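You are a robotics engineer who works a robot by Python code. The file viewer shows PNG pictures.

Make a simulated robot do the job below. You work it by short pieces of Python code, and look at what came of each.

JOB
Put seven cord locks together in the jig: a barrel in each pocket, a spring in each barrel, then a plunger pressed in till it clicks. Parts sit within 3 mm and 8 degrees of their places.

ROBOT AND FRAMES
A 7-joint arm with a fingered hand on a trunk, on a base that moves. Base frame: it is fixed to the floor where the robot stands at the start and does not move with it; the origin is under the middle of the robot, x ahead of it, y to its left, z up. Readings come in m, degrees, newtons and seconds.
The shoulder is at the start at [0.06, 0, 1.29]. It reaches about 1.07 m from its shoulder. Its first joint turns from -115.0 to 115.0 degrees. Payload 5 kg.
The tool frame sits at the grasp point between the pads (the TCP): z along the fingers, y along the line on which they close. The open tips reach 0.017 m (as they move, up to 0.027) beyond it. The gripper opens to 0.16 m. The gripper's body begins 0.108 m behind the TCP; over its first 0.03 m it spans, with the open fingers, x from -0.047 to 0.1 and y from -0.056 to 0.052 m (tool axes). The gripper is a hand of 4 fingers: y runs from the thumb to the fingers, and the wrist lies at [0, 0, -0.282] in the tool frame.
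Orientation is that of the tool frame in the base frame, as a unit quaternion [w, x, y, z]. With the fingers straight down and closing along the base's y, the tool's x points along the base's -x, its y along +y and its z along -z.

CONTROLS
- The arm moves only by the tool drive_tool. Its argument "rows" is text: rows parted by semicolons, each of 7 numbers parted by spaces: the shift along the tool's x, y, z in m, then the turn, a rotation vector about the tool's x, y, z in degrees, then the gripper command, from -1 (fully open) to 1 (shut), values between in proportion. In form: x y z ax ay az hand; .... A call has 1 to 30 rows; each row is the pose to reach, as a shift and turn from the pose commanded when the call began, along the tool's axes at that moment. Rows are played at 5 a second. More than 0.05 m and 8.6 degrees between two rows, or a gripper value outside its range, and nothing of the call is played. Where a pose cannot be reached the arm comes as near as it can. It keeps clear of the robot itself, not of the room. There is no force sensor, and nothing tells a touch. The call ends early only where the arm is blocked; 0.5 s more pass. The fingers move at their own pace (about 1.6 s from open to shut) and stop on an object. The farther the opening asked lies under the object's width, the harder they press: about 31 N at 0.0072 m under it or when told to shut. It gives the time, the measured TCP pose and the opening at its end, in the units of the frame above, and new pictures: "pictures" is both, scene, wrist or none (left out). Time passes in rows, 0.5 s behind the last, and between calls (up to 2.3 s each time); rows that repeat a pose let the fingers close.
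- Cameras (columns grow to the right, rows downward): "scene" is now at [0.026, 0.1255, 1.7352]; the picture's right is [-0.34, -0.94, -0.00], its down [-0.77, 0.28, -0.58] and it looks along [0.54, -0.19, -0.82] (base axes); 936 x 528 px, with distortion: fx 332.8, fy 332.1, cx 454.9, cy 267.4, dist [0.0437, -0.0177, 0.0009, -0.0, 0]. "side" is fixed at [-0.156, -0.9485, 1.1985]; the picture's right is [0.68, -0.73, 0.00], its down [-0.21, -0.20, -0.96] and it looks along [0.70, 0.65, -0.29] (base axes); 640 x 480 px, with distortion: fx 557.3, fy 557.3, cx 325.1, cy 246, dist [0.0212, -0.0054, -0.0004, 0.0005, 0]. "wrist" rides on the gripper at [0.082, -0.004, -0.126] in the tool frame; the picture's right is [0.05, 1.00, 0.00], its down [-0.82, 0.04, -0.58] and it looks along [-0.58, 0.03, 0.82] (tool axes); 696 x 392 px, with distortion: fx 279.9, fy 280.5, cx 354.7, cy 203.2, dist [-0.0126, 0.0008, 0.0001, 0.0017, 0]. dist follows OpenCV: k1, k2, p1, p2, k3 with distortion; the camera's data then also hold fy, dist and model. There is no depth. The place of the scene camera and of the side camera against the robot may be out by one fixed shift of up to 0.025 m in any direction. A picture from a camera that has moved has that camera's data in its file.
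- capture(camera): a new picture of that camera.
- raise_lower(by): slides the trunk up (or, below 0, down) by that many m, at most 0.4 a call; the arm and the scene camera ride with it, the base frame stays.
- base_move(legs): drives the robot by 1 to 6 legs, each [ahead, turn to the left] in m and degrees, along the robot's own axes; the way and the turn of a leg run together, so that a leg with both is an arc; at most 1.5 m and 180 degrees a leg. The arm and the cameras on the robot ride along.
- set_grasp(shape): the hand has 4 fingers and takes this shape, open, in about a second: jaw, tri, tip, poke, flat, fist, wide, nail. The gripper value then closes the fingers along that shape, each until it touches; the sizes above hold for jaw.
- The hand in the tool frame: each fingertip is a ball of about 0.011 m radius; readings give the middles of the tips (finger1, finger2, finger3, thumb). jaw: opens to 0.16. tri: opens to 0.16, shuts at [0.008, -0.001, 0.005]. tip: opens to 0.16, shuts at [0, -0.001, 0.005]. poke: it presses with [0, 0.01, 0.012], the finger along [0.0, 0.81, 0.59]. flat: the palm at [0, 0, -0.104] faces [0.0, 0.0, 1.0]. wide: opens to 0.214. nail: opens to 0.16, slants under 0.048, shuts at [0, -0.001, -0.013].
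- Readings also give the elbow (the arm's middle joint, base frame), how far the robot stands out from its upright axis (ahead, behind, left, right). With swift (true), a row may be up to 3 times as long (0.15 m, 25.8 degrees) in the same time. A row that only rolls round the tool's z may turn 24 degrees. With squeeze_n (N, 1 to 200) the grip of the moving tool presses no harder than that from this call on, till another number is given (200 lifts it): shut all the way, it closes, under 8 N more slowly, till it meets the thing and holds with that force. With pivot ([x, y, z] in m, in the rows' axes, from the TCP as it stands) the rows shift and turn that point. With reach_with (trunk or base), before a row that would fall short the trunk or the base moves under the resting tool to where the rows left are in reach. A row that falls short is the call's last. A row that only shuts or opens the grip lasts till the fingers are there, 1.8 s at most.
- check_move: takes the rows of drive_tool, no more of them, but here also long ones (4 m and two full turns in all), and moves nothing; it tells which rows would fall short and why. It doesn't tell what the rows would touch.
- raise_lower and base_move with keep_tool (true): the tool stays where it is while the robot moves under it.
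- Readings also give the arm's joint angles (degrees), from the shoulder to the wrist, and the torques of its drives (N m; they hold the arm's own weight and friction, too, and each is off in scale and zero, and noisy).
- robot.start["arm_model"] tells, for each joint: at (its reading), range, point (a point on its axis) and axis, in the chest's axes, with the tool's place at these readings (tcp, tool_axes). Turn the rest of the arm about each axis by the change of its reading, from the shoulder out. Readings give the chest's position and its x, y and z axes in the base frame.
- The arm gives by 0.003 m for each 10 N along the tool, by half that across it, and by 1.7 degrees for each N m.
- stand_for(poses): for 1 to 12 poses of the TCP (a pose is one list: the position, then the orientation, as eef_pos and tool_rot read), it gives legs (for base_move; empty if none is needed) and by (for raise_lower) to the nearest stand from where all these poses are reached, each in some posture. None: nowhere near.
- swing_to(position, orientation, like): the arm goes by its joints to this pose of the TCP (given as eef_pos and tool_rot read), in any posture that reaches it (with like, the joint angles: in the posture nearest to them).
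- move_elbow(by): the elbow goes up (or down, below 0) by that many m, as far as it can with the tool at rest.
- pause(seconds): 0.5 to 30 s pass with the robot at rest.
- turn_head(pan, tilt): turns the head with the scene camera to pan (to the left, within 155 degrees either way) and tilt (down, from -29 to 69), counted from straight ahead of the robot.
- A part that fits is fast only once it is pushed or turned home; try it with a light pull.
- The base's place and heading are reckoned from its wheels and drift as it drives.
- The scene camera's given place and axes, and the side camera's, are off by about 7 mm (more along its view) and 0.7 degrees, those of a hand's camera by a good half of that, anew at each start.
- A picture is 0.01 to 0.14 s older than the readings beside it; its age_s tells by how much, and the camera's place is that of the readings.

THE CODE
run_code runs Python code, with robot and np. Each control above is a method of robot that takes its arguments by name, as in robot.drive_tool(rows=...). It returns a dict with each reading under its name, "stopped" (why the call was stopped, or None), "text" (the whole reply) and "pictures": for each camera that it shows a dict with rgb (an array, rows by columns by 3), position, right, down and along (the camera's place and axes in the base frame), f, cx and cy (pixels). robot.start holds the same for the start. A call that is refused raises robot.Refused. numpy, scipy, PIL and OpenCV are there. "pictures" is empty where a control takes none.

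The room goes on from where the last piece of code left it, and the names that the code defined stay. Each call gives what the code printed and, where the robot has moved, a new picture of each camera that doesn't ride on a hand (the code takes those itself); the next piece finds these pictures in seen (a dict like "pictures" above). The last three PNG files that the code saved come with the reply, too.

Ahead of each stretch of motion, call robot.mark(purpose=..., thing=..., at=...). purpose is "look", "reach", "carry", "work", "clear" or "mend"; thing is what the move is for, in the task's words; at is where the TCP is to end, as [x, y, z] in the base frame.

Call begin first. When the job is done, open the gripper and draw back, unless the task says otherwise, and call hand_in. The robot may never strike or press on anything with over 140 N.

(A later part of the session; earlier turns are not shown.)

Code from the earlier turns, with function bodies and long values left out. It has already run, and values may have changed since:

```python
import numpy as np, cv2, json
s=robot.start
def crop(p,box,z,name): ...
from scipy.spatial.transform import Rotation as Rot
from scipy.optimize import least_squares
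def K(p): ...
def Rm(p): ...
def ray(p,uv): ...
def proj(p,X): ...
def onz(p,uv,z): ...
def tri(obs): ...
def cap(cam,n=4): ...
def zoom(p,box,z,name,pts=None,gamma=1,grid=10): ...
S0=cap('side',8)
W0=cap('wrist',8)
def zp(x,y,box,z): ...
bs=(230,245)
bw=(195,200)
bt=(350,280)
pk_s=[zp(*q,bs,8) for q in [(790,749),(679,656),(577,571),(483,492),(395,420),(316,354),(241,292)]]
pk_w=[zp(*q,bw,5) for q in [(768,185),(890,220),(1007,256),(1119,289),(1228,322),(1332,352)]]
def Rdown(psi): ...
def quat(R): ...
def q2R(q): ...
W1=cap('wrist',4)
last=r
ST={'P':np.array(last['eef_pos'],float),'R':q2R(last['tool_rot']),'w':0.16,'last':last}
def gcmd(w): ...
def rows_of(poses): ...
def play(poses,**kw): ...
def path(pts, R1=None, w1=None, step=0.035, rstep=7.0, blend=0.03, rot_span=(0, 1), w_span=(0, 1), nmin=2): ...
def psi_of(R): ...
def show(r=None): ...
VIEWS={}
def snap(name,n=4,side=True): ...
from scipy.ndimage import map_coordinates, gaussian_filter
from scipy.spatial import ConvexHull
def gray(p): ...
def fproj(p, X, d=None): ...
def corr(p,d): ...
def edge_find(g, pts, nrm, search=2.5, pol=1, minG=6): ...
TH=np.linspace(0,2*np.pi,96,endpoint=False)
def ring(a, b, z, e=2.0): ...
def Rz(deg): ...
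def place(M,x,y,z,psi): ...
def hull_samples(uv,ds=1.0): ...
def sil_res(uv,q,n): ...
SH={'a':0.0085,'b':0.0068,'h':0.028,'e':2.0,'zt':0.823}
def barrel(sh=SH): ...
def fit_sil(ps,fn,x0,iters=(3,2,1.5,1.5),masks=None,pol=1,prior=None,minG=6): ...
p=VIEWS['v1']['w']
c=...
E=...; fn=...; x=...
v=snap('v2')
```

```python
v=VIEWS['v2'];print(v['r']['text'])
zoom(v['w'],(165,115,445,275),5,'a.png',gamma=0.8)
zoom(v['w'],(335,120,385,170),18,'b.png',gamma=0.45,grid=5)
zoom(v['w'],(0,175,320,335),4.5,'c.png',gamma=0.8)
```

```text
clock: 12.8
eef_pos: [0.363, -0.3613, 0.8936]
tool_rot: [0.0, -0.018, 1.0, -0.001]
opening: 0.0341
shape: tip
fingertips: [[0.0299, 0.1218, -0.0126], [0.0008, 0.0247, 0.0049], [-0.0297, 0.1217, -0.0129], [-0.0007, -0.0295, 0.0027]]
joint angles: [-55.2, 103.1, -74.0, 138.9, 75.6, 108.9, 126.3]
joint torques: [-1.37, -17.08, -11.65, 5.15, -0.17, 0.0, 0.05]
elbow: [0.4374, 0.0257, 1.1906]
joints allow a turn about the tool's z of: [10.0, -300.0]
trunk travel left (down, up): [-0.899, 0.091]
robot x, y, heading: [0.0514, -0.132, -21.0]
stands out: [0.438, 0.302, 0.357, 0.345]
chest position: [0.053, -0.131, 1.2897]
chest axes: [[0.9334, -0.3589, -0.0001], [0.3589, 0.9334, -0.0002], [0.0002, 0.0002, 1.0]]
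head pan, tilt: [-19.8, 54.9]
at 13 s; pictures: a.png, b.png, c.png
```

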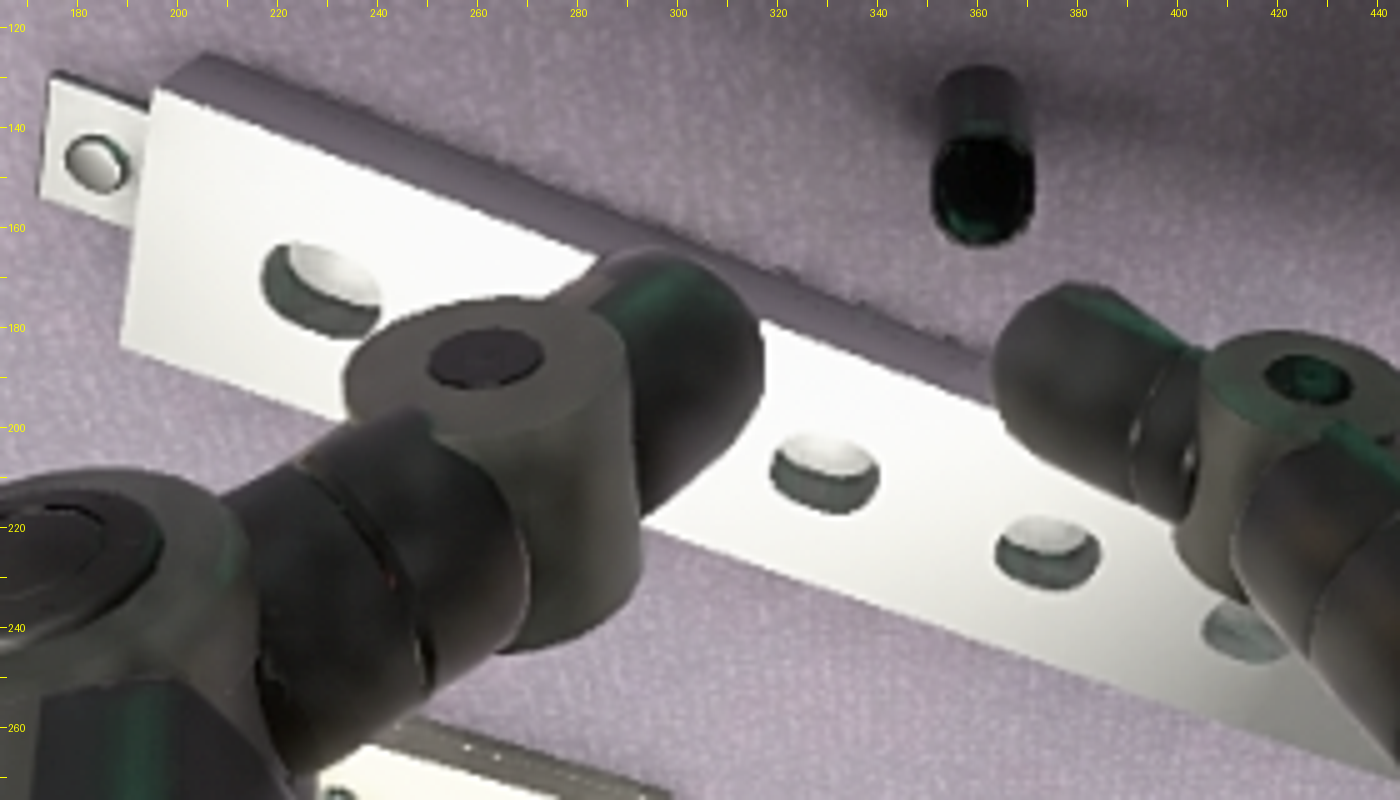

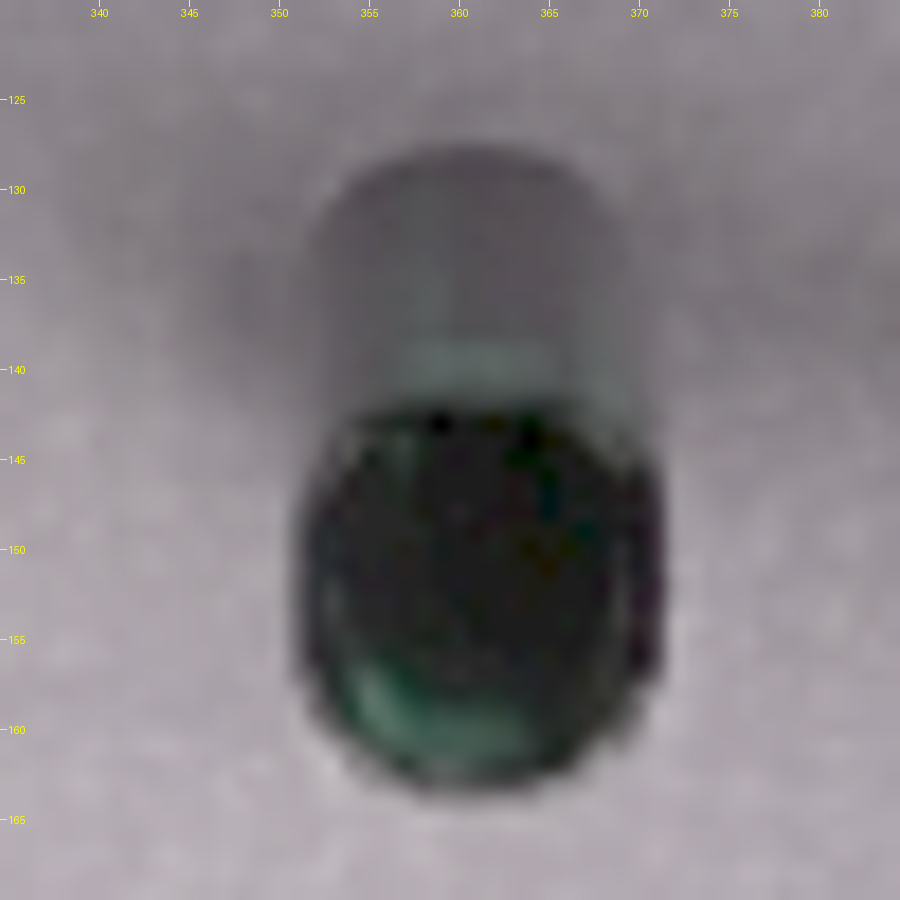

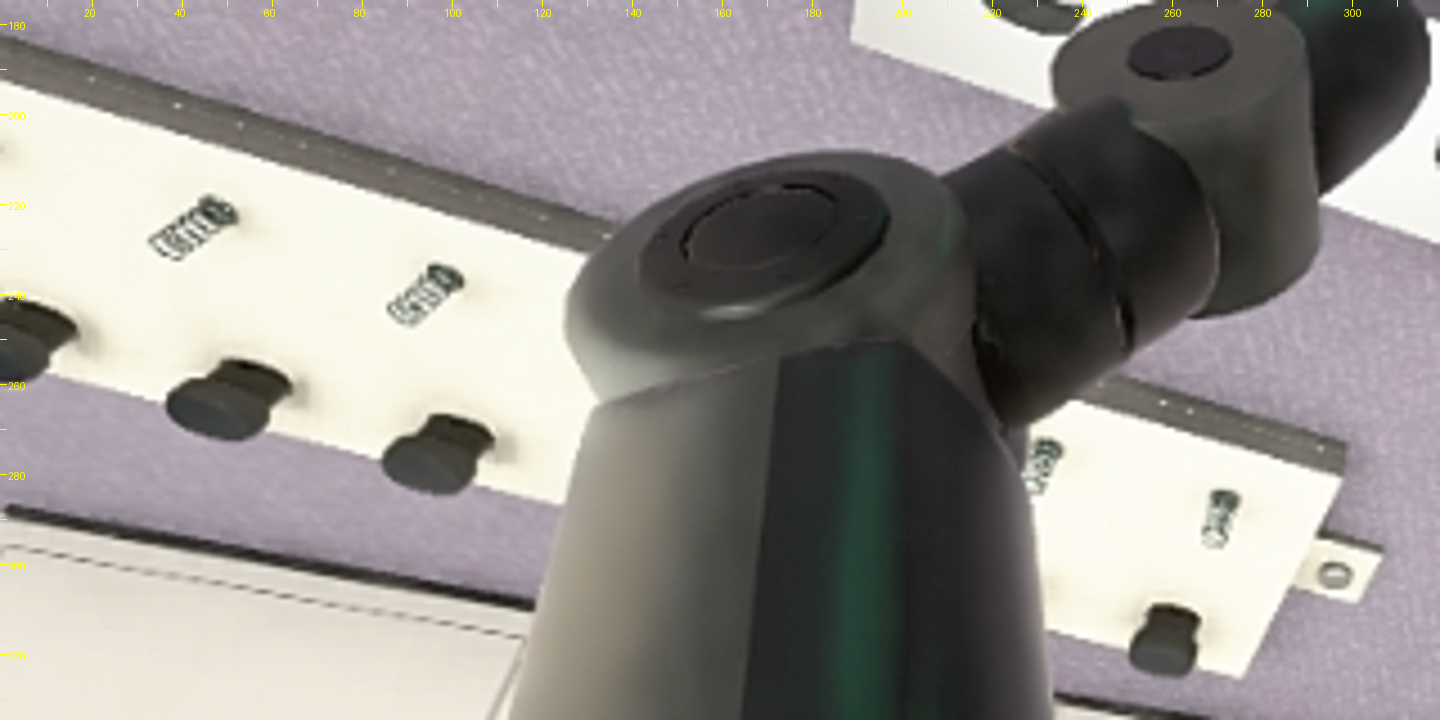

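```python
PICS={'S0':(S0,'s'),'W0':(W0,'w0'),'W1':(W1,'w'),'v1':(VIEWS['v1']['w'],'w'),'v2':(VIEWS['v2']['w'],'w')}
class Par:
    def __init__(s): s.v={};s.sig={};s.mu={}
    def add(s,n,v,sig=None,mu=None):
        if n in s.v: return
        s.v[n]=np.atleast_1d(np.array(v,float)); s.sig[n]=None if sig is None else np.broadcast_to(np.array(sig,float),s.v[n].shape).copy(); s.mu[n]=s.v[n].copy() if mu is None else np.array(mu,float)
G=Par()   # mm and degrees
G.add('dW',np.zeros(6),[4,4,4,.4,.4,.4]);G.add('dS',np.zeros(6),[20,20,20,1.2,1.2,1.2]);G.add('odo',np.zeros(3),[10,10,1.5])
G.add('jig',[432,-338,161,838,305,45],[30,30,10,20,30,10])  # x y psi ztop L W
G.add('pk',[42,0,0,9,7.2],[3,3,3,2,2])  # pitch, along, across, a, b
G.add('tray',[520,-565,161,834,305,85],[30,30,10,20,30,20])
G.add('zt',[823],[20])
for k in PICS:
    if PICS[k][1]!='s': G.add('n_'+k,np.zeros(6),[.25,.25,.25,.04,.04,.04])
def dvec(d): return np.r_[d[:3]/1e3,np.radians(d[3:6])]
def PROJ(k,X,V):
    p,kind=PICS[k]; X=np.asarray(X,float).reshape(-1,3)
    if kind=='s': return fproj(p,X,dvec(V['dS']))
    if kind=='w0':
        o=V['odo']; X=X@Rz(o[2]).T+[o[0]/1e3,o[1]/1e3,0]
    return fproj(p,X,dvec(V['dW']+V.get('n_'+k,0)))
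def loc(o,u,v_,z):
    # u: to the left along the row, v_: toward the back; mm in, m out
    a=np.radians(o[2]); n=np.array([np.cos(a),np.sin(a)]); t=np.array([n[1],-n[0]])
    u,v_,z=np.broadcast_arrays(np.array(u,float),np.array(v_,float),np.array(z,float))
    return np.stack([o[0]+u*t[0]-v_*n[0],o[1]+u*t[1]-v_*n[1],z],-1)/1e3
def pocket(i,V=None):
    V=V or G.v; return loc(V['jig'],(i-3)*V['pk'][0]+V['pk'][1],V['pk'][2],V['jig'][3])
def feat(n,V):
    if n[0]=='P': return pocket(int(n[1]),V)
    o=V['jig'] if n[0]=='J' else V['tray']; su,sv={'a':(-1,-1),'b':(-1,1),'c':(1,-1),'d':(1,1)}[n[1]]
    return loc(o,su*o[4]/2,sv*o[5]/2,V['zt'][0] if n.endswith('0') else o[3])
PO=[]
def addp(k,box,z,**kw):
    for n,q in kw.items(): PO.append((k,n,zp(*q,box,z)))
addp('S0',bs,8,Ja=(748,847),Jb=(984,784),Jc=(97,273),Jd=(290,239),Ja0=(748,929),Jb0=(984,872))
addp('S0',bt,7,Ta=(1017,818),Tb=(1393,687),Tc=(64,187),Ta0=(1014,869))
for i,q in enumerate(pk_s): PO.append(('S0','P%d'%i,q))
for i,q in enumerate(pk_w): PO.append(('W0','P%d'%i,q))
addp('W0',bw,5,Ja=(706,102),Jb=(662,211),Ja0=(714,72),Ta=(62,217),Tc=(890,435),Td=(803,572))
addp('v1',(220,85),5,Ja=(259,128),Jb=(46,202),Ja0=(276,108),Jd=(571,1118),P2=(382,612),P3=(449,743),P4=(509,857),P5=(562,959),P6=(609,1050))
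addp('v2',(165,115),5,Ja=(155,88),Jb=(120,346),Ja0=(205,52),P0=(323,289),P2=(825,473),P3=(1047,553))
addp('v2',(0,175),4.5,Tc=(1341,478),Td=(1243,678),Tc0=(1348,442))
addp('W1',(0,0),2,Ta=(739,586),Tb=(737,642),Jc=(1339,499),Jd=(1315,539))
def solve(resf,names,loss='soft_l1',fs=1.0):
    x0=np.concatenate([G.v[n] for n in names]); idx=np.cumsum([0]+[len(G.v[n]) for n in names])
    def un(x):
        V=dict(G.v)
        for i,n in enumerate(names): V[n]=x[idx[i]:idx[i+1]]
        return V
    def f(x):
        V=un(x); r=resf(V)
        if loss: r=np.sign(r)*np.sqrt(np.log1p((r/fs)**2))*fs
        return np.concatenate([r]+[(V[n]-G.mu[n])/G.sig[n] for n in names if G.sig[n] is not None])
    o=least_squares(f,x0,method='lm'); V=un(o.x); C=np.linalg.pinv(o.jac.T@o.jac); sd=np.sqrt(np.diag(C))
    G.sd={n:sd[idx[i]:idx[i+1]] for i,n in enumerate(names)}
    for n in names: G.v[n]=V[n].copy()
    return o
pres=lambda V: np.concatenate([(PROJ(k,feat(n,V),V)[0]-q)/0.35 for k,n,q in PO])
o=solve(pres,list(G.v),loss=None)
np.set_printoptions(suppress=True,linewidth=160,precision=4)
for n in G.v: print(n,G.v[n].round(2),'+-',G.sd[n].round(2))
rr=pres(G.v).reshape(-1,2)*.35
print([(k,n,r.round(1).tolist()) for (k,n,q),r in zip(PO,rr) if np.abs(r).max()>0.5], np.sqrt((rr**2).mean()))
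```

```text
dW [ 6.37  2.24 -2.06  0.61 -0.06 -0.03] +- [0.75 2.23 3.07 0.11 0.09 0.12]
dS [ -3.37   7.62 -16.22  -0.21   1.08  -0.22] +- [3.03 4.55 2.8  0.17 0.2  0.18]
odo [ 0.56 -1.31  0.84] +- [1.23 1.19 0.13]
jig [ 445.28 -327.41  160.54  816.09  331.55   49.63] +- [0.71 0.82 0.16 3.8  1.17 0.29]
pk [45.13 -0.45  0.09  9.    7.2 ] +- [0.15 0.4  0.22 2.   2.  ]
tray [ 531.59 -571.41  160.8   809.41  322.09   97.47] +- [1.18 0.97 0.18 3.83 0.75 0.76]
zt [798.79] +- [3.81]
n_W0 [ 0.    0.06 -0.08 -0.02 -0.01 -0.01] +- [0.25 0.25 0.24 0.04 0.04 0.04]
n_W1 [ 0.07  0.05  0.04  0.   -0.01  0.01] +- [0.25 0.25 0.25 0.04 0.04 0.04]
n_v1 [ 0.02  0.13 -0.15 -0.02  0.02 -0.04] +- [0.25 0.25 0.24 0.04 0.04 0.04]
n_v2 [-0.07 -0.23  0.19  0.04 -0.    0.03] +- [0.25 0.24 0.25 0.04 0.04 0.04]
[('W0', 'Ja', [0.7, 0.5]), ('v1', 'Ja', [-0.7, 0.3]), ('v2', 'Jb', [0.3, -0.6]), ('W1', 'Ta', [0.9, 0.1]), ('W1', 'Jc', [2.5, 0.3]), ('W1', 'Jd', [-3.0, -0.3])] 0.4618323233682962
at 13 s; pictures: none, as the robot has not moved
```

```python
PO=[t for t in PO if not(t[0]=='W1' and t[1] in('Jc','Jd'))]
o=solve(pres,list(G.v),loss=None)
def CAM(k,V=None):
    V=V or G.v; p,kind=PICS[k]
    q=corr(p,dvec(V['dS'] if kind=='s' else V['dW']+V.get('n_'+k,0)))
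    if kind=='w0':
        o=V['odo'];R=Rz(o[2]); q['position']=R.T@(q['position']-[o[0]/1e3,o[1]/1e3,0])
        for a in('right','down','along'): q[a]=R.T@q[a]
    return q
zt=G.v['zt'][0]/1e3
B0={1:('S0',zp(273,718,bs,8)),2:('S0',zp(825,412,bs,8)),3:('S0',zp(943,271,bs,8)),4:('S0',zp(1146,220,bs,8)),5:('S0',(200.5,266.2)),6:('S0',(237.5,260.5)),7:('S0',(316.3,235))}
for i,(k,uv) in B0.items(): print(i,onz(CAM(k),uv,zt))
print(onz(CAM('v2'),(361,152.5),zt+.03),onz(CAM('v1'),(345,199.8),zt+.03),tri([(CAM('v2'),(361,152.5)),(CAM('v1'),(345,199.8)),(CAM('S0'),zp(271,578,bs,8))]))
for n in ('dW','jig','pk','zt'): print(n,G.v[n].round(2),'+-',G.sd[n].round(2))
v=VIEWS['v2'];c=CAM('v2')
tips=v['P']+np.array(v['r']['fingertips'])@v['R'].T
def sphere(r,n=400):
    i=np.arange(n)+.5;ph=np.arccos(1-2*i/n);th=np.pi*(1+5**.5)*i; return r*np.c_[np.cos(th)*np.sin(ph),np.sin(th)*np.sin(ph),np.cos(ph)]
pts=np.concatenate([hull_samples(fproj(c,t+sphere(0.011,3000)),3)[0] for t in tips[[1,3]]])
zoom(v['w'],(260,150,420,230),8,'a.png',gamma=0.6,pts=pts)
```

```text
1 [ 0.3654 -0.3495  0.7994]
2 [ 0.5613 -0.323   0.7994]
3 [ 0.6529 -0.2823  0.7994]
4 [ 0.7194 -0.2961  0.7994]
5 [ 0.4922 -0.0071  0.7994]
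6 [ 0.5714 -0.0339  0.7994]
7 [ 0.8436 -0.0185  0.7994]
[ 0.366  -0.3487  0.8294] [ 0.367  -0.3492  0.8294] (array([ 0.3667, -0.3487,  0.8289]), [array([-0.2,  0.5]), array([ 0.5, -0.1]), array([0.1, 0. ])])
dW [ 4.97  1.55 -2.52  0.52  0.17 -0.13] +- [1.13 2.24 3.07 0.13 0.16 0.18]
jig [ 444.81 -327.92  160.65  816.54  330.86   49.94] +- [0.79 0.91 0.19 3.83 1.35 0.33]
pk [45.14 -0.2   0.02  9.    7.2 ] +- [0.17 0.44 0.24 2.   2.  ]
zt [799.45] +- [3.84]
at 13 s; pictures: a.png
```

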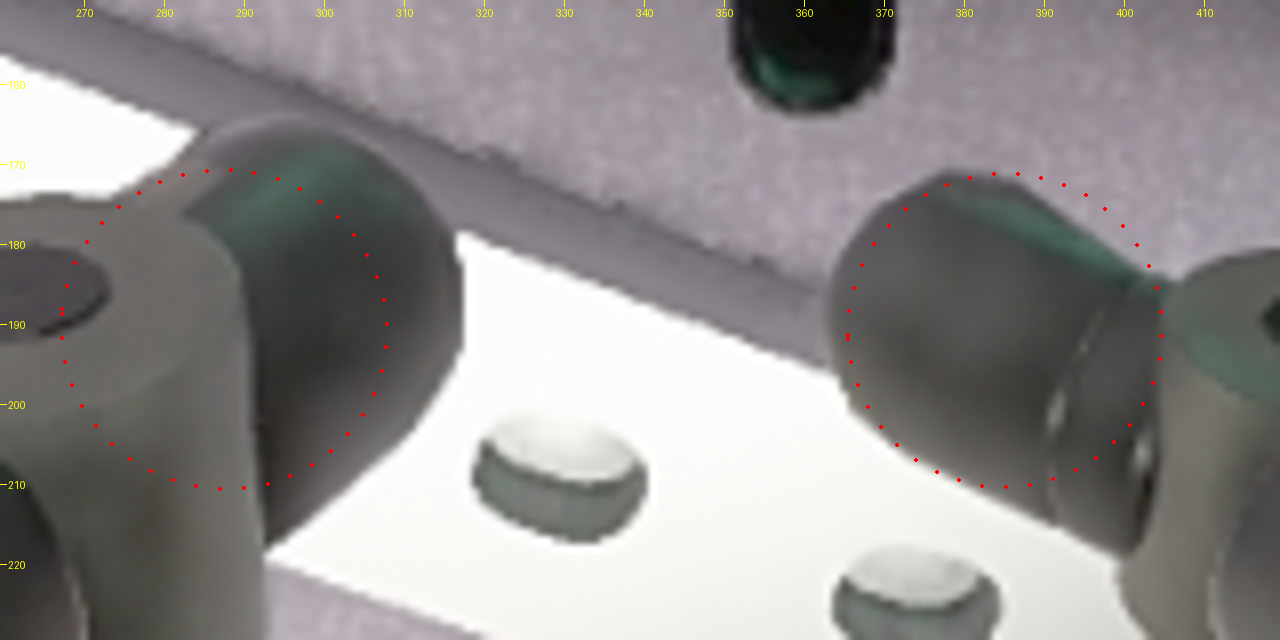

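```python
def tip_overlay(k,P,R,ft,box,z,name):
    c=CAM(k); tips=np.array(P)+np.array(ft)@R.T
    pts=np.concatenate([hull_samples(fproj(c,t+sphere(r_,3000)),3)[0] for t,r_ in zip(tips[[1,3]],(0.011,0.013))])
    return zoom(PICS[k][0],box,z,name,gamma=0.6,pts=pts)
v=VIEWS['v1'];tip_overlay('v1',v['P'],v['R'],v['r']['fingertips'],(200,145,480,235),5,'a.png')
tip_overlay('W1',last['eef_pos'],q2R(last['tool_rot']),last['fingertips'],(130,140,560,240),3.3,'b.png')
v=VIEWS['v2']
zoom(v['s'],(180,190,330,345),7,'c.png',gamma=0.6,pts=np.concatenate([hull_samples(fproj(CAM('S0'),t+sphere(r_,3000)),2)[0] for t,r_ in zip(v['P']+np.array(v['r']['fingertips'])@v['R'].T,(0.011,0.011,0.011,0.013))]))
```

```text
at 13 s; pictures: a.png, b.png, c.png
```

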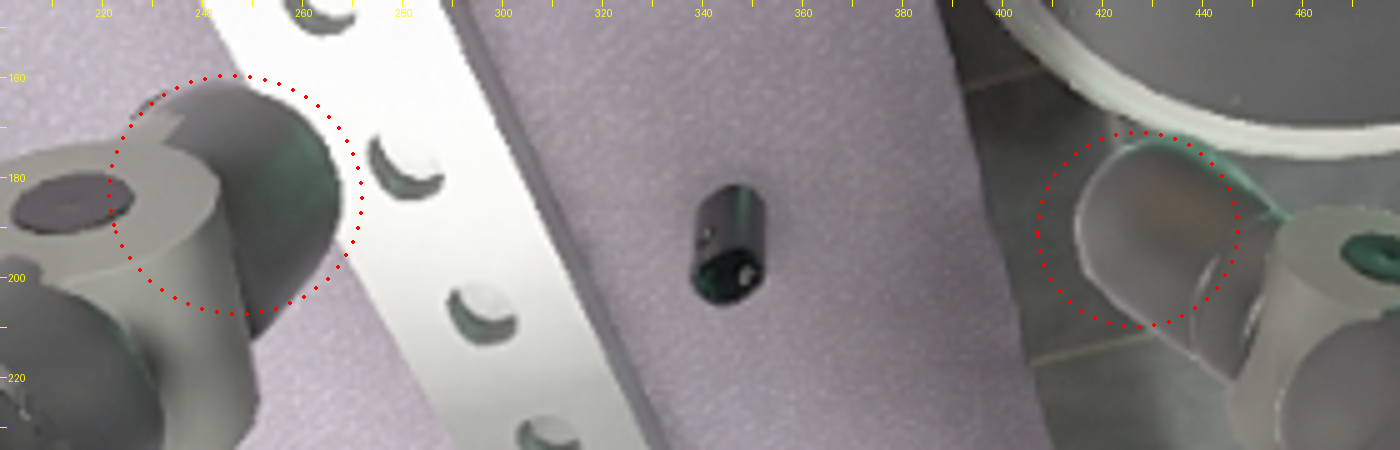

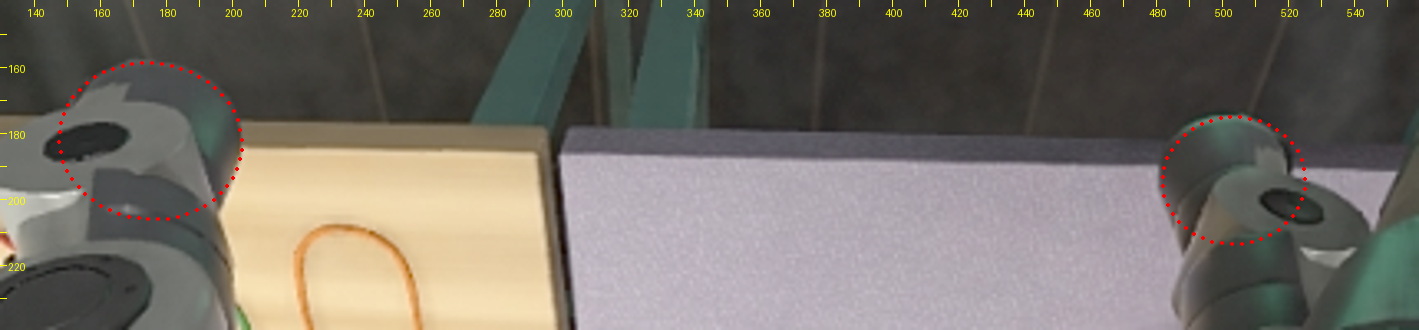

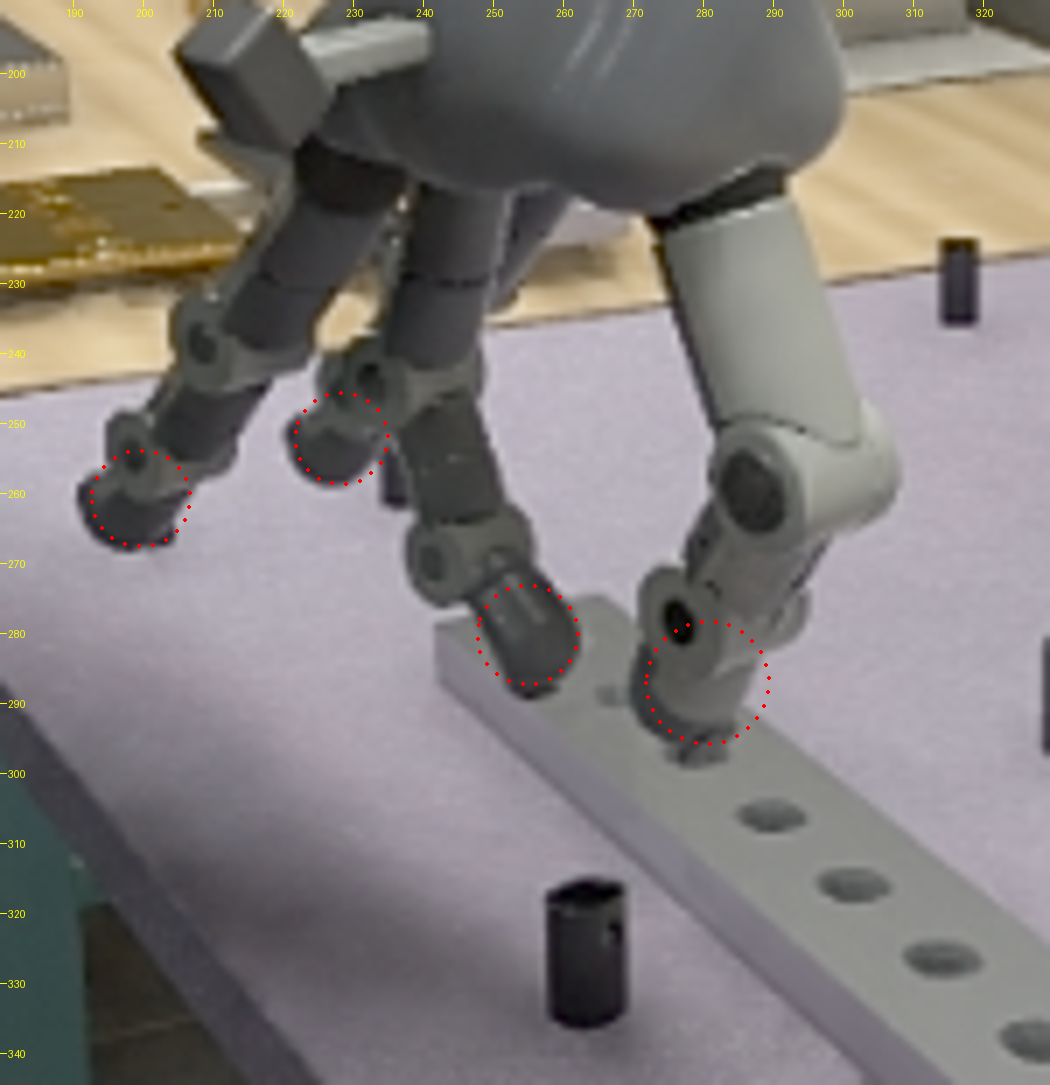

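```python
w=cap('wrist',2); print('change',np.abs(w['rgb'].astype(int)-VIEWS['v2']['w']['rgb'])[160:220,270:420].mean(), w['position'],VIEWS['v2']['w']['position'])
G.add('bsh',[9,7.3,30,2.0],[2,2,4,.3])
G.add('biasW',[0],[.3]);G.add('biasS',[0],[.3]);G.add('biasJW',[0],[.3]);G.add('biasJS',[0],[.3])
def bmodel(i,V):
    b=V['b%d'%i];s_=V['bsh']; return place(barrel({'a':s_[0]/1e3,'b':s_[1]/1e3,'h':s_[2]/1e3,'e':s_[3]}),b[0]/1e3,b[1]/1e3,V['zt'][0]/1e3,b[2])
for i,(k,uv) in B0.items():
    X=onz(CAM(k),uv,zt)*1e3; G.add('b%d'%i,[X[0],X[1],90],[30,30,400])
def samp(p,q):
    return np.stack([map_coordinates(p['rgb'][...,c].astype(float),[q[:,1],q[:,0]],order=1,mode='nearest') for c in range(3)],1)
def purple(c): return ((c[:,0]+c[:,2])/2-c[:,1])/np.maximum(c.mean(1),20)
def curve_defs(V):
    C={}
    for o_,nm in(('jig','J'),('tray','T')):
        for a,b in('ab','bd','dc','ca'):
            C[nm+a+b]=(lambda V,t,a=a,b=b,nm=nm:feat(nm+a,V)[None]*(1-t[:,None])+feat(nm+b,V)[None]*t[:,None])
    for i in range(7):
        C['P%d'%i]=(lambda V,t,i=i:pocket(i,V)+np.c_[V['pk'][3]*np.cos(2*np.pi*t),V['pk'][4]*np.sin(2*np.pi*t),0*t]@Rz(V['jig'][2]-90).T/1e3)
    return C
CV=curve_defs(G.v)
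def measure_curves(k,srch):
    p,kind=PICS[k];out=[];V=G.v
    for n,fn in CV.items():
        uv=PROJ(k,fn(V,np.linspace(0,1,50)),V); c=CAM(k)
        if ((fn(V,np.linspace(0,1,50))-c['position'])@c['along']).min()<0.03: continue
        ln=np.linalg.norm(np.diff(uv,axis=0),axis=1).sum(); N=int(np.clip(ln/(2 if n[0]=='P' else 5),6,80))
        t=(np.arange(N)+.5)/N
        if n[0]!='P': t=0.03+0.94*t
        pts=PROJ(k,fn(V,t),V); tg=PROJ(k,fn(V,t+1e-3),V)-pts; tg/=np.linalg.norm(tg,axis=1)[:,None]; nr=np.c_[tg[:,1],-tg[:,0]]
        X=fn(V,t); cen=pocket(int(n[1]),V) if n[0]=='P' else loc(V['jig' if n[0]=='J' else 'tray'],0,0,X[0,2]*1e3)
        inw=PROJ(k,X+(cen-X)*0.01,V)-pts; nr*=np.sign((nr*inw).sum(1))[:,None]
        if n[0]=='P': nr=-nr    # normal points toward the top face
        q,ok,Gd=edge_find(gray(p),pts,nr,srch,1 if (kind!='s' or n[0]!='J') else 0,5)
        ci,co=samp(p,q+2*nr),samp(p,q-2*nr)
        ok&=(ci.mean(1)>(75 if kind=='s' else 95))&(purple(ci)<0.02)
        if n[0]=='P': ok&=(co.mean(1)>25)&(co.mean(1)<0.8*ci.mean(1))&(purple(co)<0.02)
        else: ok&=purple(co)>0.04
        if k in MASK: ok&=MASK[k](q)
        if ok.sum()>2: out.append((k,n,t[ok],q[ok],nr[ok]))
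    return out
MASK={}
BV={1:['S0','W0','v1','v2'],2:['S0','W0','v1','v2'],3:['S0','W0','v1','v2'],4:['S0','W0'],5:['S0','v1'],6:['v1'],7:['S0','v2']}
def measure_barrel(i,k,srch):
    p=PICS[k][0]; pts,n=hull_samples(PROJ(k,bmodel(i,G.v),G.v),1.2); q,ok,Gd=edge_find(gray(p),pts,n,srch,1,5)
    ok&=purple(samp(p,q+2*n))>0.04
    return (k,i,q[ok],n[ok])
EC=[];EB=[]
def res_all(V):
    r=[pres(V)*0.5]
    for k,n,t,q,nr in EC:
        b=V['biasJS' if PICS[k][1]=='s' else 'biasJW'][0]
        r.append((((PROJ(k,CV[n](V,t),V)-q)*nr).sum(1)-b)/0.3)
    for k,i,q,n in EB:
        r.append((sil_res(PROJ(k,bmodel(i,V),V),q,n)+V['biasS' if PICS[k][1]=='s' else 'biasW'][0])/0.25)
    return np.concatenate(r)
# first the barrels alone
for i in BV:
    best=None; b0=G.v['b%d'%i].copy()
    for ps0 in (20,80,140):
        G.v['b%d'%i]=np.r_[b0[:2],ps0]
        for srch in(4,2):
            EB=[measure_barrel(i,k,srch) for k in BV[i]]
            o=solve(lambda V:np.concatenate([sil_res(PROJ(k,bmodel(i,V),V),q,n)/.4 for k,_,q,n in EB]),['b%d'%i])
        if best is None or o.cost/len(o.fun)<best[0]: best=(o.cost/len(o.fun),G.v['b%d'%i].copy())
    G.v['b%d'%i]=best[1]; print(i,best)
for srch in(2,1.3):
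    EC=sum([measure_curves(k,srch) for k in PICS],[]); EB=[measure_barrel(i,k,srch) for i in BV for k in BV[i]]
    o=solve(res_all,list(G.v),fs=1.5); print(o.cost,len(o.fun))
for n in G.v: print(n,G.v[n].round(2),'+-',G.sd[n].round(2))
```

```text
change 2.7234074074074073 [ 0.2797 -0.3662  1.0196] [ 0.2797 -0.3662  1.0196]
1 (np.float64(0.35130865180456883), array([ 366.8986, -348.416 ,   68.4009]))
2 (np.float64(0.16928167043256118), array([ 560.3086, -323.7054,  -33.5565]))
3 (np.float64(0.18724091911667198), array([ 650.7689, -283.3414,  192.8019]))
4 (np.float64(0.06765572298048257), array([ 718.299 , -295.95  ,  172.7606]))
5 (np.float64(0.10069029427313218), array([492.8462,  -7.8818, 132.6441]))
6 (np.float64(0.04091712618080576), array([570.3594, -36.6414,  90.8249]))
7 (np.float64(0.015961515725810067), array([841.6747, -21.036 , 147.6915]))
270.06658765767037 1583
232.3497984351073 1675
dW [ 4.9   2.99 -1.53  0.79  0.24 -0.2 ] +- [0.58 2.17 3.05 0.04 0.08 0.11]
dS [ 3.87  8.15 -4.73 -0.22  0.58 -0.11] +- [1.74 3.59 2.03 0.03 0.12 0.05]
odo [-1.3   0.09  0.79] +- [0.8  0.58 0.05]
jig [ 443.65 -328.12  160.85  817.48  328.34   49.51] +- [0.61 0.65 0.13 3.76 1.02 0.18]
pk [44.84  0.03  0.19 10.19  8.7 ] +- [0.1  0.35 0.05 0.08 0.09]
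tray [ 528.59 -568.93  160.83  811.43  319.24   95.18] +- [0.87 0.71 0.13 3.77 0.69 0.6 ]
zt [800.23] +- [3.77]
n_W0 [-0.   -0.03  0.04  0.03  0.    0.  ] +- [0.25 0.24 0.24 0.03 0.04 0.04]
n_W1 [ 0.11  0.15 -0.08 -0.05  0.04  0.01] +- [0.25 0.24 0.25 0.04 0.04 0.04]
n_v1 [ 0.04  0.3  -0.35 -0.03  0.03 -0.1 ] +- [0.25 0.23 0.22 0.03 0.04 0.03]
n_v2 [-0.14 -0.41  0.38  0.05 -0.06  0.09] +- [0.25 0.23 0.23 0.03 0.03 0.03]
bsh [ 9.33  7.93 29.19  2.48] +- [0.07 0.05 0.12 0.05]
biasW [-0.26] +- [0.04]
biasS [-0.19] +- [0.03]
biasJW [0.17] +- [0.05]
biasJS [0.16] +- [0.04]
b1 [ 366.71 -348.65   94.69] +- [0.49 0.52 0.97]
b2 [ 557.8  -323.98  -58.65] +- [0.84 0.67 1.25]
b3 [ 646.8  -284.02  173.77] +- [1.09 0.82 2.64]
b4 [ 712.66 -296.46  150.06] +- [1.26 0.94 2.8 ]
b5 [490.08 -10.41 148.16] +- [1.15 1.13 3.27]
b6 [566.81 -38.98 111.98] +- [1.24 1.12 3.44]
b7 [832.4  -24.85 313.66] +- [ 2.07  1.63 31.35]
at 13 s; pictures: none, as the robot has not moved
```

```python
def overlay(k,box,z,name,gamma=0.7,extra=None,bar=True):
    V=G.v;pts=[PROJ(k,fn(V,np.linspace(0,1,30 if n[0]=='P' else 60)),V) for n,fn in CV.items()]
    if bar:
        for i in BV: pts.append(PROJ(k,bmodel(i,V),V)[::3])
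    if extra is not None: pts.append(PROJ(k,extra,V))
    return zoom(PICS[k][0],box,z,name,gamma=gamma,pts=np.concatenate(pts))
overlay('v2',(205,115,425,245),7,'a.png')
overlay('v2',(340,275,410,375),10,'b.png')
overlay('S0',(230,245,390,375),8,'c.png')
```

```text
at 13 s; pictures: a.png, b.png, c.png
```

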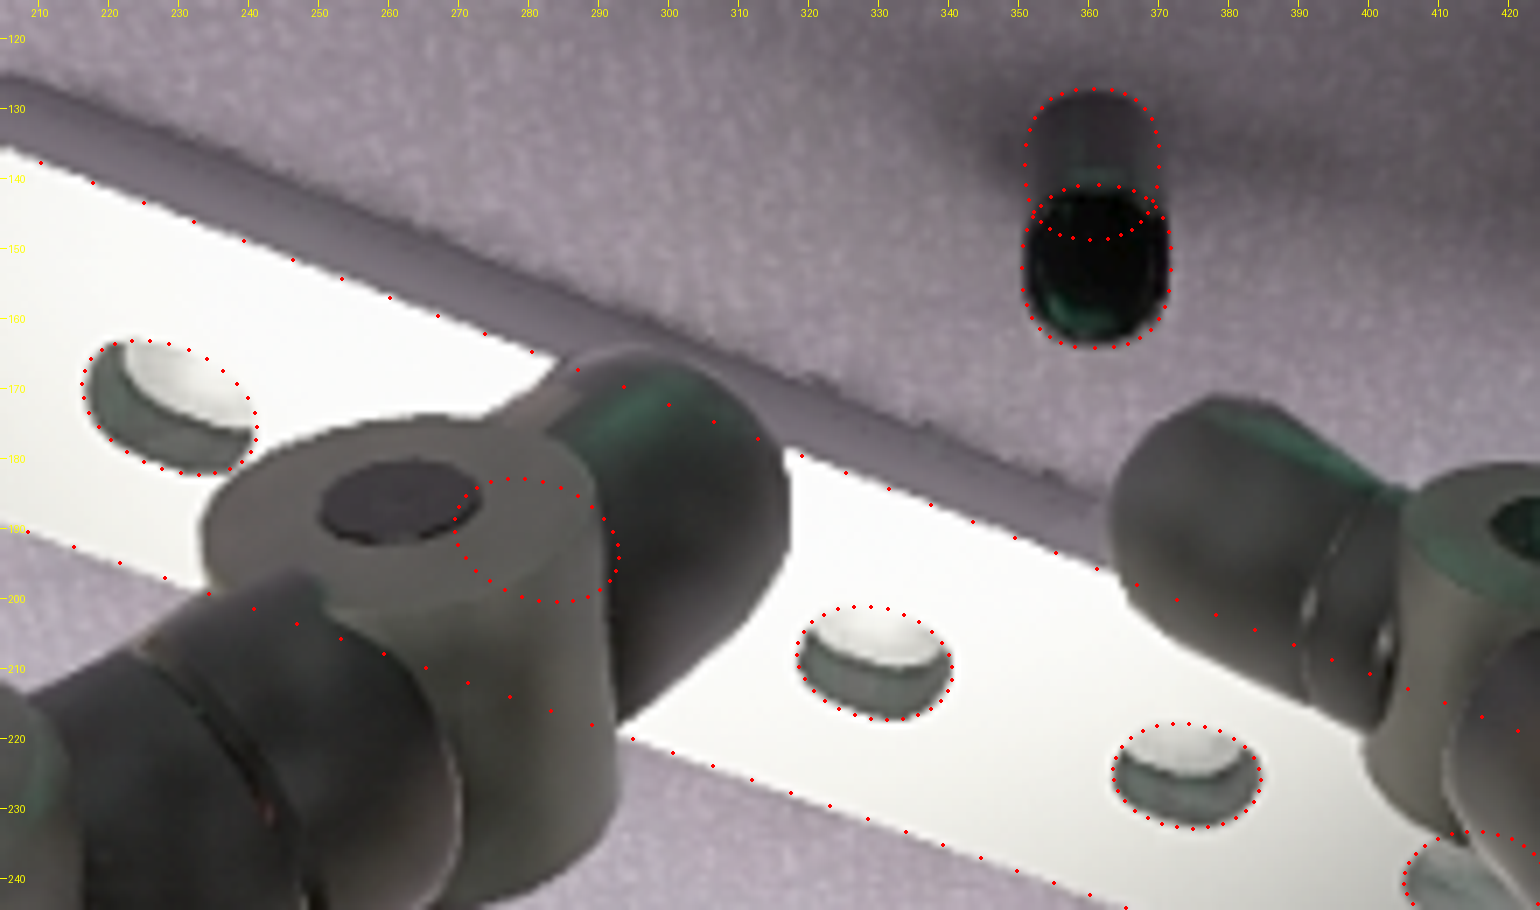

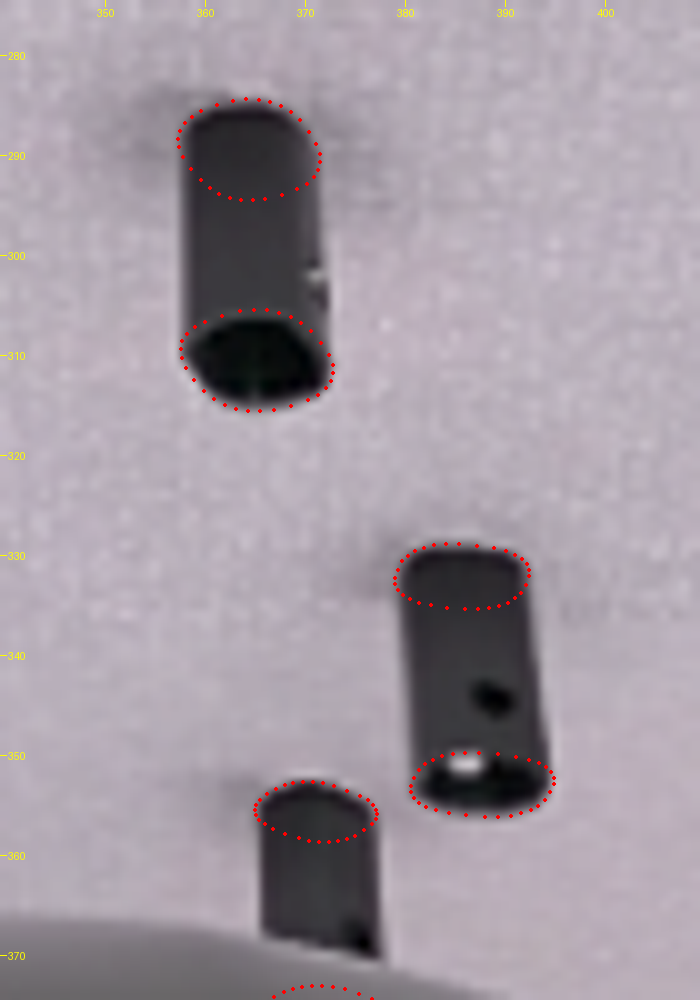

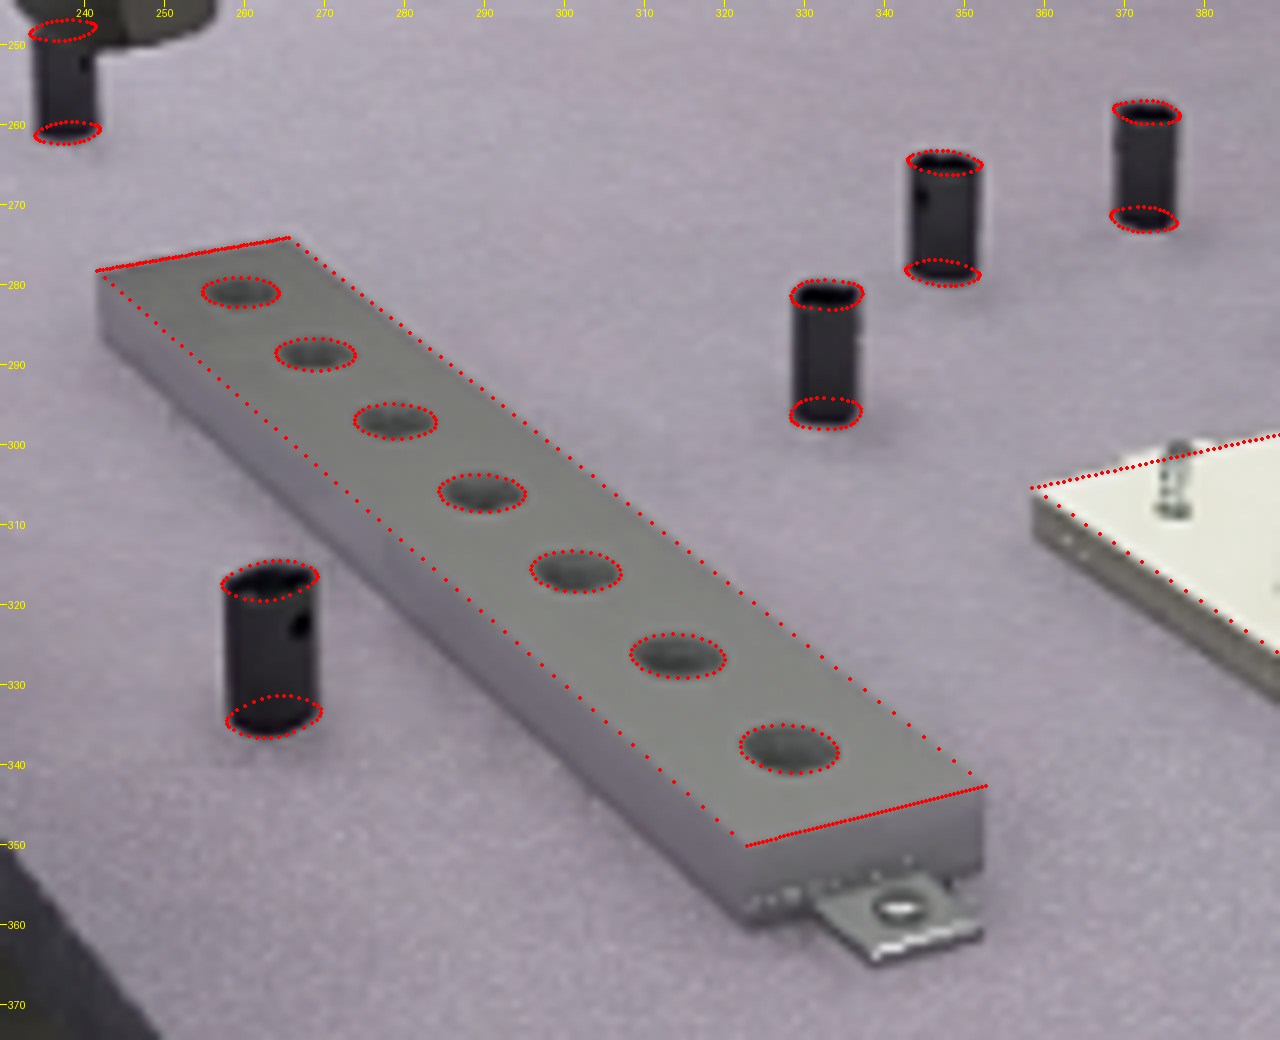

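```python
Ms=[]
for p,r in [(W0,s),(W1,last),(VIEWS['v1']['w'],VIEWS['v1']['r']),(VIEWS['v2']['w'],VIEWS['v2']['r'])]:
    R=q2R(r['tool_rot']); Ms.append((R.T@(p['position']-r['eef_pos']),Rm(p)@R)); print(Ms[-1][0],Ms[-1][1].ravel())
Mt=np.mean([m[0] for m in Ms],0); u,_,vt=np.linalg.svd(np.mean([m[1] for m in Ms],0)); MR=u@vt
def toolpose(k,V=None):
    V=V or G.v; q=corr(PICS[k][0],dvec(V.get('n_'+k,np.zeros(6)))); R=Rm(q).T@MR
    return q['position']-R@Mt,R
WP={**{k:W0[k] for k in('f','fy','cx','cy','dist')},'position':Mt,'right':MR[0],'down':MR[1],'along':MR[2]}  # wrist camera in the tool frame
def TPROJ(X,V=None): return fproj(WP,X,dvec((V or G.v)['dW']))
SPH=sphere(1,1500)
G.add('tipo',np.zeros(6),0.3)
TIP0=np.array([[0.0002,0.0907,0.0063],[-0.0003,-0.0929,0.0041]]);TR=(0.011,0.013)
def tipm(j,V): return TIP0[j]+V['tipo'][3*j:3*j+3]/1e3+SPH*TR[j]
ET=[]
for p in(W0,W1):
    for j in(0,1):
        pts,n=hull_samples(TPROJ(tipm(j,G.v)),1.5); q,ok,Gd=edge_find(gray(p),pts,n,2.5,0,5)
        a=np.degrees(np.arctan2(-n[:,1],n[:,0]*(1 if j else -1))); ok&=(a>-25)&(a<70)
        ET.append((j,q[ok],n[ok])); print(j,ok.sum(),sil_res(TPROJ(tipm(j,G.v)),q[ok],n[ok]).round(1))
def res_tips(V): return np.concatenate([sil_res(TPROJ(tipm(j,V),V),q,n)/0.8 for j,q,n in ET if len(q)])
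o=solve(lambda V:np.r_[res_all(V),res_tips(V)],list(G.v),fs=1.5)
for n in ('dW','dS','jig','pk','zt','tipo','b1','bsh'): print(n,G.v[n].round(2),'+-',G.sd[n].round(2))
# pocket depth
for dep in np.arange(8,14.1,1):
    out=[]
    for k,i in(('v2',0),('v2',2),('v2',3),('v1',1),('v1',2)):
        X=CV['P%d'%i](G.v,np.linspace(0,1,60))-[0,0,dep/1e3]; pts,n=hull_samples(PROJ(k,X,G.v),1)
        top=PROJ(k,CV['P%d'%i](G.v,np.linspace(0,1,60)),G.v); d=top.mean(0)-pts.mean(0); d/=np.linalg.norm(d); m=n@d>0.8
        q,ok,_=edge_find(gray(PICS[k][0]),pts[m],n[m],3,-1); out.append(np.median(((q-pts[m])*n[m]).sum(1)[ok]) if ok.any() else np.nan)
    print(dep,np.round(out,2))
```

```text
[ 0.0819 -0.0035 -0.1257] [ 0.054   0.9985  0.0014 -0.8137  0.0448 -0.5795 -0.5787  0.0301  0.815 ]
[ 0.0823 -0.0038 -0.1252] [ 0.0523  0.9986  0.0026 -0.8158  0.0442 -0.5767 -0.576   0.028   0.817 ]
[ 0.0813 -0.0038 -0.1255] [ 0.053   0.9986 -0.0005 -0.816   0.043  -0.5765 -0.5757  0.031   0.8171]
[ 0.0834 -0.0022 -0.126 ] [ 0.0525  0.9986 -0.0002 -0.8153  0.0427 -0.5775 -0.5767  0.0305  0.8164]
0 22 [-0.5  0.3  0.  -0.6 -0.8 -0.9 -0.7 -0.5  0.4  1.   1.2  1.4  1.7  1.7 -0.1 -0.9 -0.9 -0.8 -0.7 -0.5 -0.4 -0.5]
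1 15 [ 0.8  0.6  0.6  0.5  0.1 -0.2 -0.4 -0.7 -1.  -1.2 -1.4 -1.6 -1.9 -2.2 -2.4]
0 18 [-0.4 -0.5 -0.4 -0.8 -0.6 -0.6 -0.6 -0.4 -0.3 -0.1 -0.  -0.4 -0.4 -0.6 -0.5 -0.3 -0.4 -0.4]
1 21 [ 1.   1.   0.7  0.8  0.2  0.1 -0.  -0.1 -0.5 -0.7 -0.8 -1.1 -1.2 -1.6 -1.5 -0.8 -1.9 -2.1 -2.1 -2.1 -2.2]
dW [ 4.73  2.87 -2.67  0.8   0.2  -0.14] +- [0.32 0.25 0.44 0.04 0.07 0.08]
dS [ 3.19  7.67 -6.09 -0.22  0.64 -0.09] +- [1.38 0.63 1.59 0.03 0.1  0.04]
jig [ 443.27 -328.7   160.78  818.14  328.55   49.55] +- [0.54 0.53 0.1  0.69 0.98 0.18]
pk [44.86  0.03  0.19 10.19  8.7 ] +- [0.1  0.35 0.05 0.08 0.09]
zt [800.89] +- [0.73]
tipo [-0.05 -0.08  0.02 -0.32  0.24 -0.02] +- [0.25 0.28 0.29 0.26 0.28 0.29]
b1 [ 366.27 -349.15   94.66] +- [0.4  0.34 0.96]
bsh [ 9.34  7.94 29.21  2.48] +- [0.06 0.05 0.12 0.05]
8.0 [-2.55 -2.53 -2.35 -1.62 -1.63]
9.0 [-1.9  -1.93 -1.7  -1.15 -1.17]
10.0 [-1.19 -1.31 -1.07 -0.75 -0.75]
11.0 [-0.55 -0.69 -0.48 -0.31 -0.33]
12.0 [ 0.11 -0.07  0.13  0.13  0.12]
13.0 [0.67 0.53 0.67 0.39 0.55]
14.0 [1.3  1.12 1.21 0.88 0.98]
at 13 s; pictures: none, as the robot has not moved
```

```python
Mt=np.array([0.0819,-0.0036,-0.1257]); WP['position']=Mt; WP.pop('_R',None)
for n in G.v:
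    if n.startswith('n_'): G.sig[n]=np.array([.4,.4,.4,.08,.08,.08])
o=solve(lambda V:np.r_[res_all(V),res_tips(V)],list(G.v),fs=1.5)
for n in ('dW','jig','pk','zt','b1','n_v1','n_v2'): print(n,G.v[n].round(2),'+-',G.sd[n].round(2))
print('pinch px',TPROJ([[0,0,0.005],[0,0.001,0.005]]))
P,R=toolpose('v2'); bias=P-ST['P']; print('bias',bias*1e3,Rot.from_matrix(R@ST['R'].T).as_rotvec(degrees=True))
def addview(name,side=True,n=4):
    v=snap(name,n,side); PICS[name]=(v['w'],'w'); G.add('n_'+name,np.zeros(6),[.4,.4,.4,.08,.08,.08])
    if side: PICS[name+'s']=(v['s'],'s')
    P,R=toolpose(name); v['bias']=P-ST['P']; v['rb']=Rot.from_matrix(R@ST['R'].T).as_rotvec(degrees=True)
    print(name,'pose',(P*1e3).round(1),'psi %.2f'%psi_of(R),'bias',(v['bias']*1e3).round(2),v['rb'].round(2)); return v
b=G.v['b1']; zt=G.v['zt'][0]/1e3; T=np.array([b[0]/1e3,b[1]/1e3,zt+0.029])
robot.mark(purpose='reach',thing='barrel',at=T.tolist())
bb=np.array([0,0,-0.0012])+bias*[0.5,0.5,0]
play(path([T-bb+[0,0,0.035],T-bb],Rdown(b[2]),0.036,step=0.02,blend=0.015,rot_span=(0,.5))); show()
v=addview('g1')
im=overlay('g1',(270,130,410,240),9,'a.png',gamma=0.6)
zoom(v['s'],(220,270,320,350),10,'b.png',gamma=0.6)
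```

```text
dW [ 5.06  2.55 -2.98  0.83  0.16 -0.09] +- [0.38 0.28 0.48 0.06 0.09 0.11]
jig [ 442.62 -328.97  160.75  818.2   328.28   49.54] +- [0.76 0.66 0.13 0.92 1.23 0.21]
pk [44.83  0.05  0.19 10.17  8.69] +- [0.14 0.35 0.05 0.08 0.09]
zt [800.96] +- [0.98]
b1 [ 365.69 -349.28   94.67] +- [0.55 0.48 0.95]
n_v1 [ 0.48  0.5  -0.36 -0.02  0.08 -0.11] +- [0.33 0.31 0.32 0.05 0.06 0.05]
n_v2 [-0.48 -0.33  0.67  0.04 -0.09  0.08] +- [0.36 0.32 0.34 0.05 0.06 0.05]
pinch px [[343.8303 187.4098]
 [345.6096 187.4941]]
bias [-1.5011  1.477  -1.9111] [-0.0902  0.045  -0.0774]
t 14.3 pos [0.3648, -0.3513, 0.8294] err mm [-1.6 -1.3 -1.8] rot err [ 0.   -0.11  0.03] psi 94.7 open 0.0363
  tips [-0.0001, 0.0281, 0.0055] [-0.0005, -0.0312, 0.0036] q [-55.7, 103.3, -63.8, 135.0, 88.0, 98.4, 129.6] tq [-1.47, -17.06, -11.13, 6.64, -0.06, 0.06, 0.13] trunk [0.0529, -0.1312, 1.2901]
g1 pose [ 365.9 -351.7  828.8] psi 94.72 bias [-0.58 -1.68 -2.4 ] [-0.01  0.03  0.05]
at 14 s; pictures: scene, side, a.png, b.png
```

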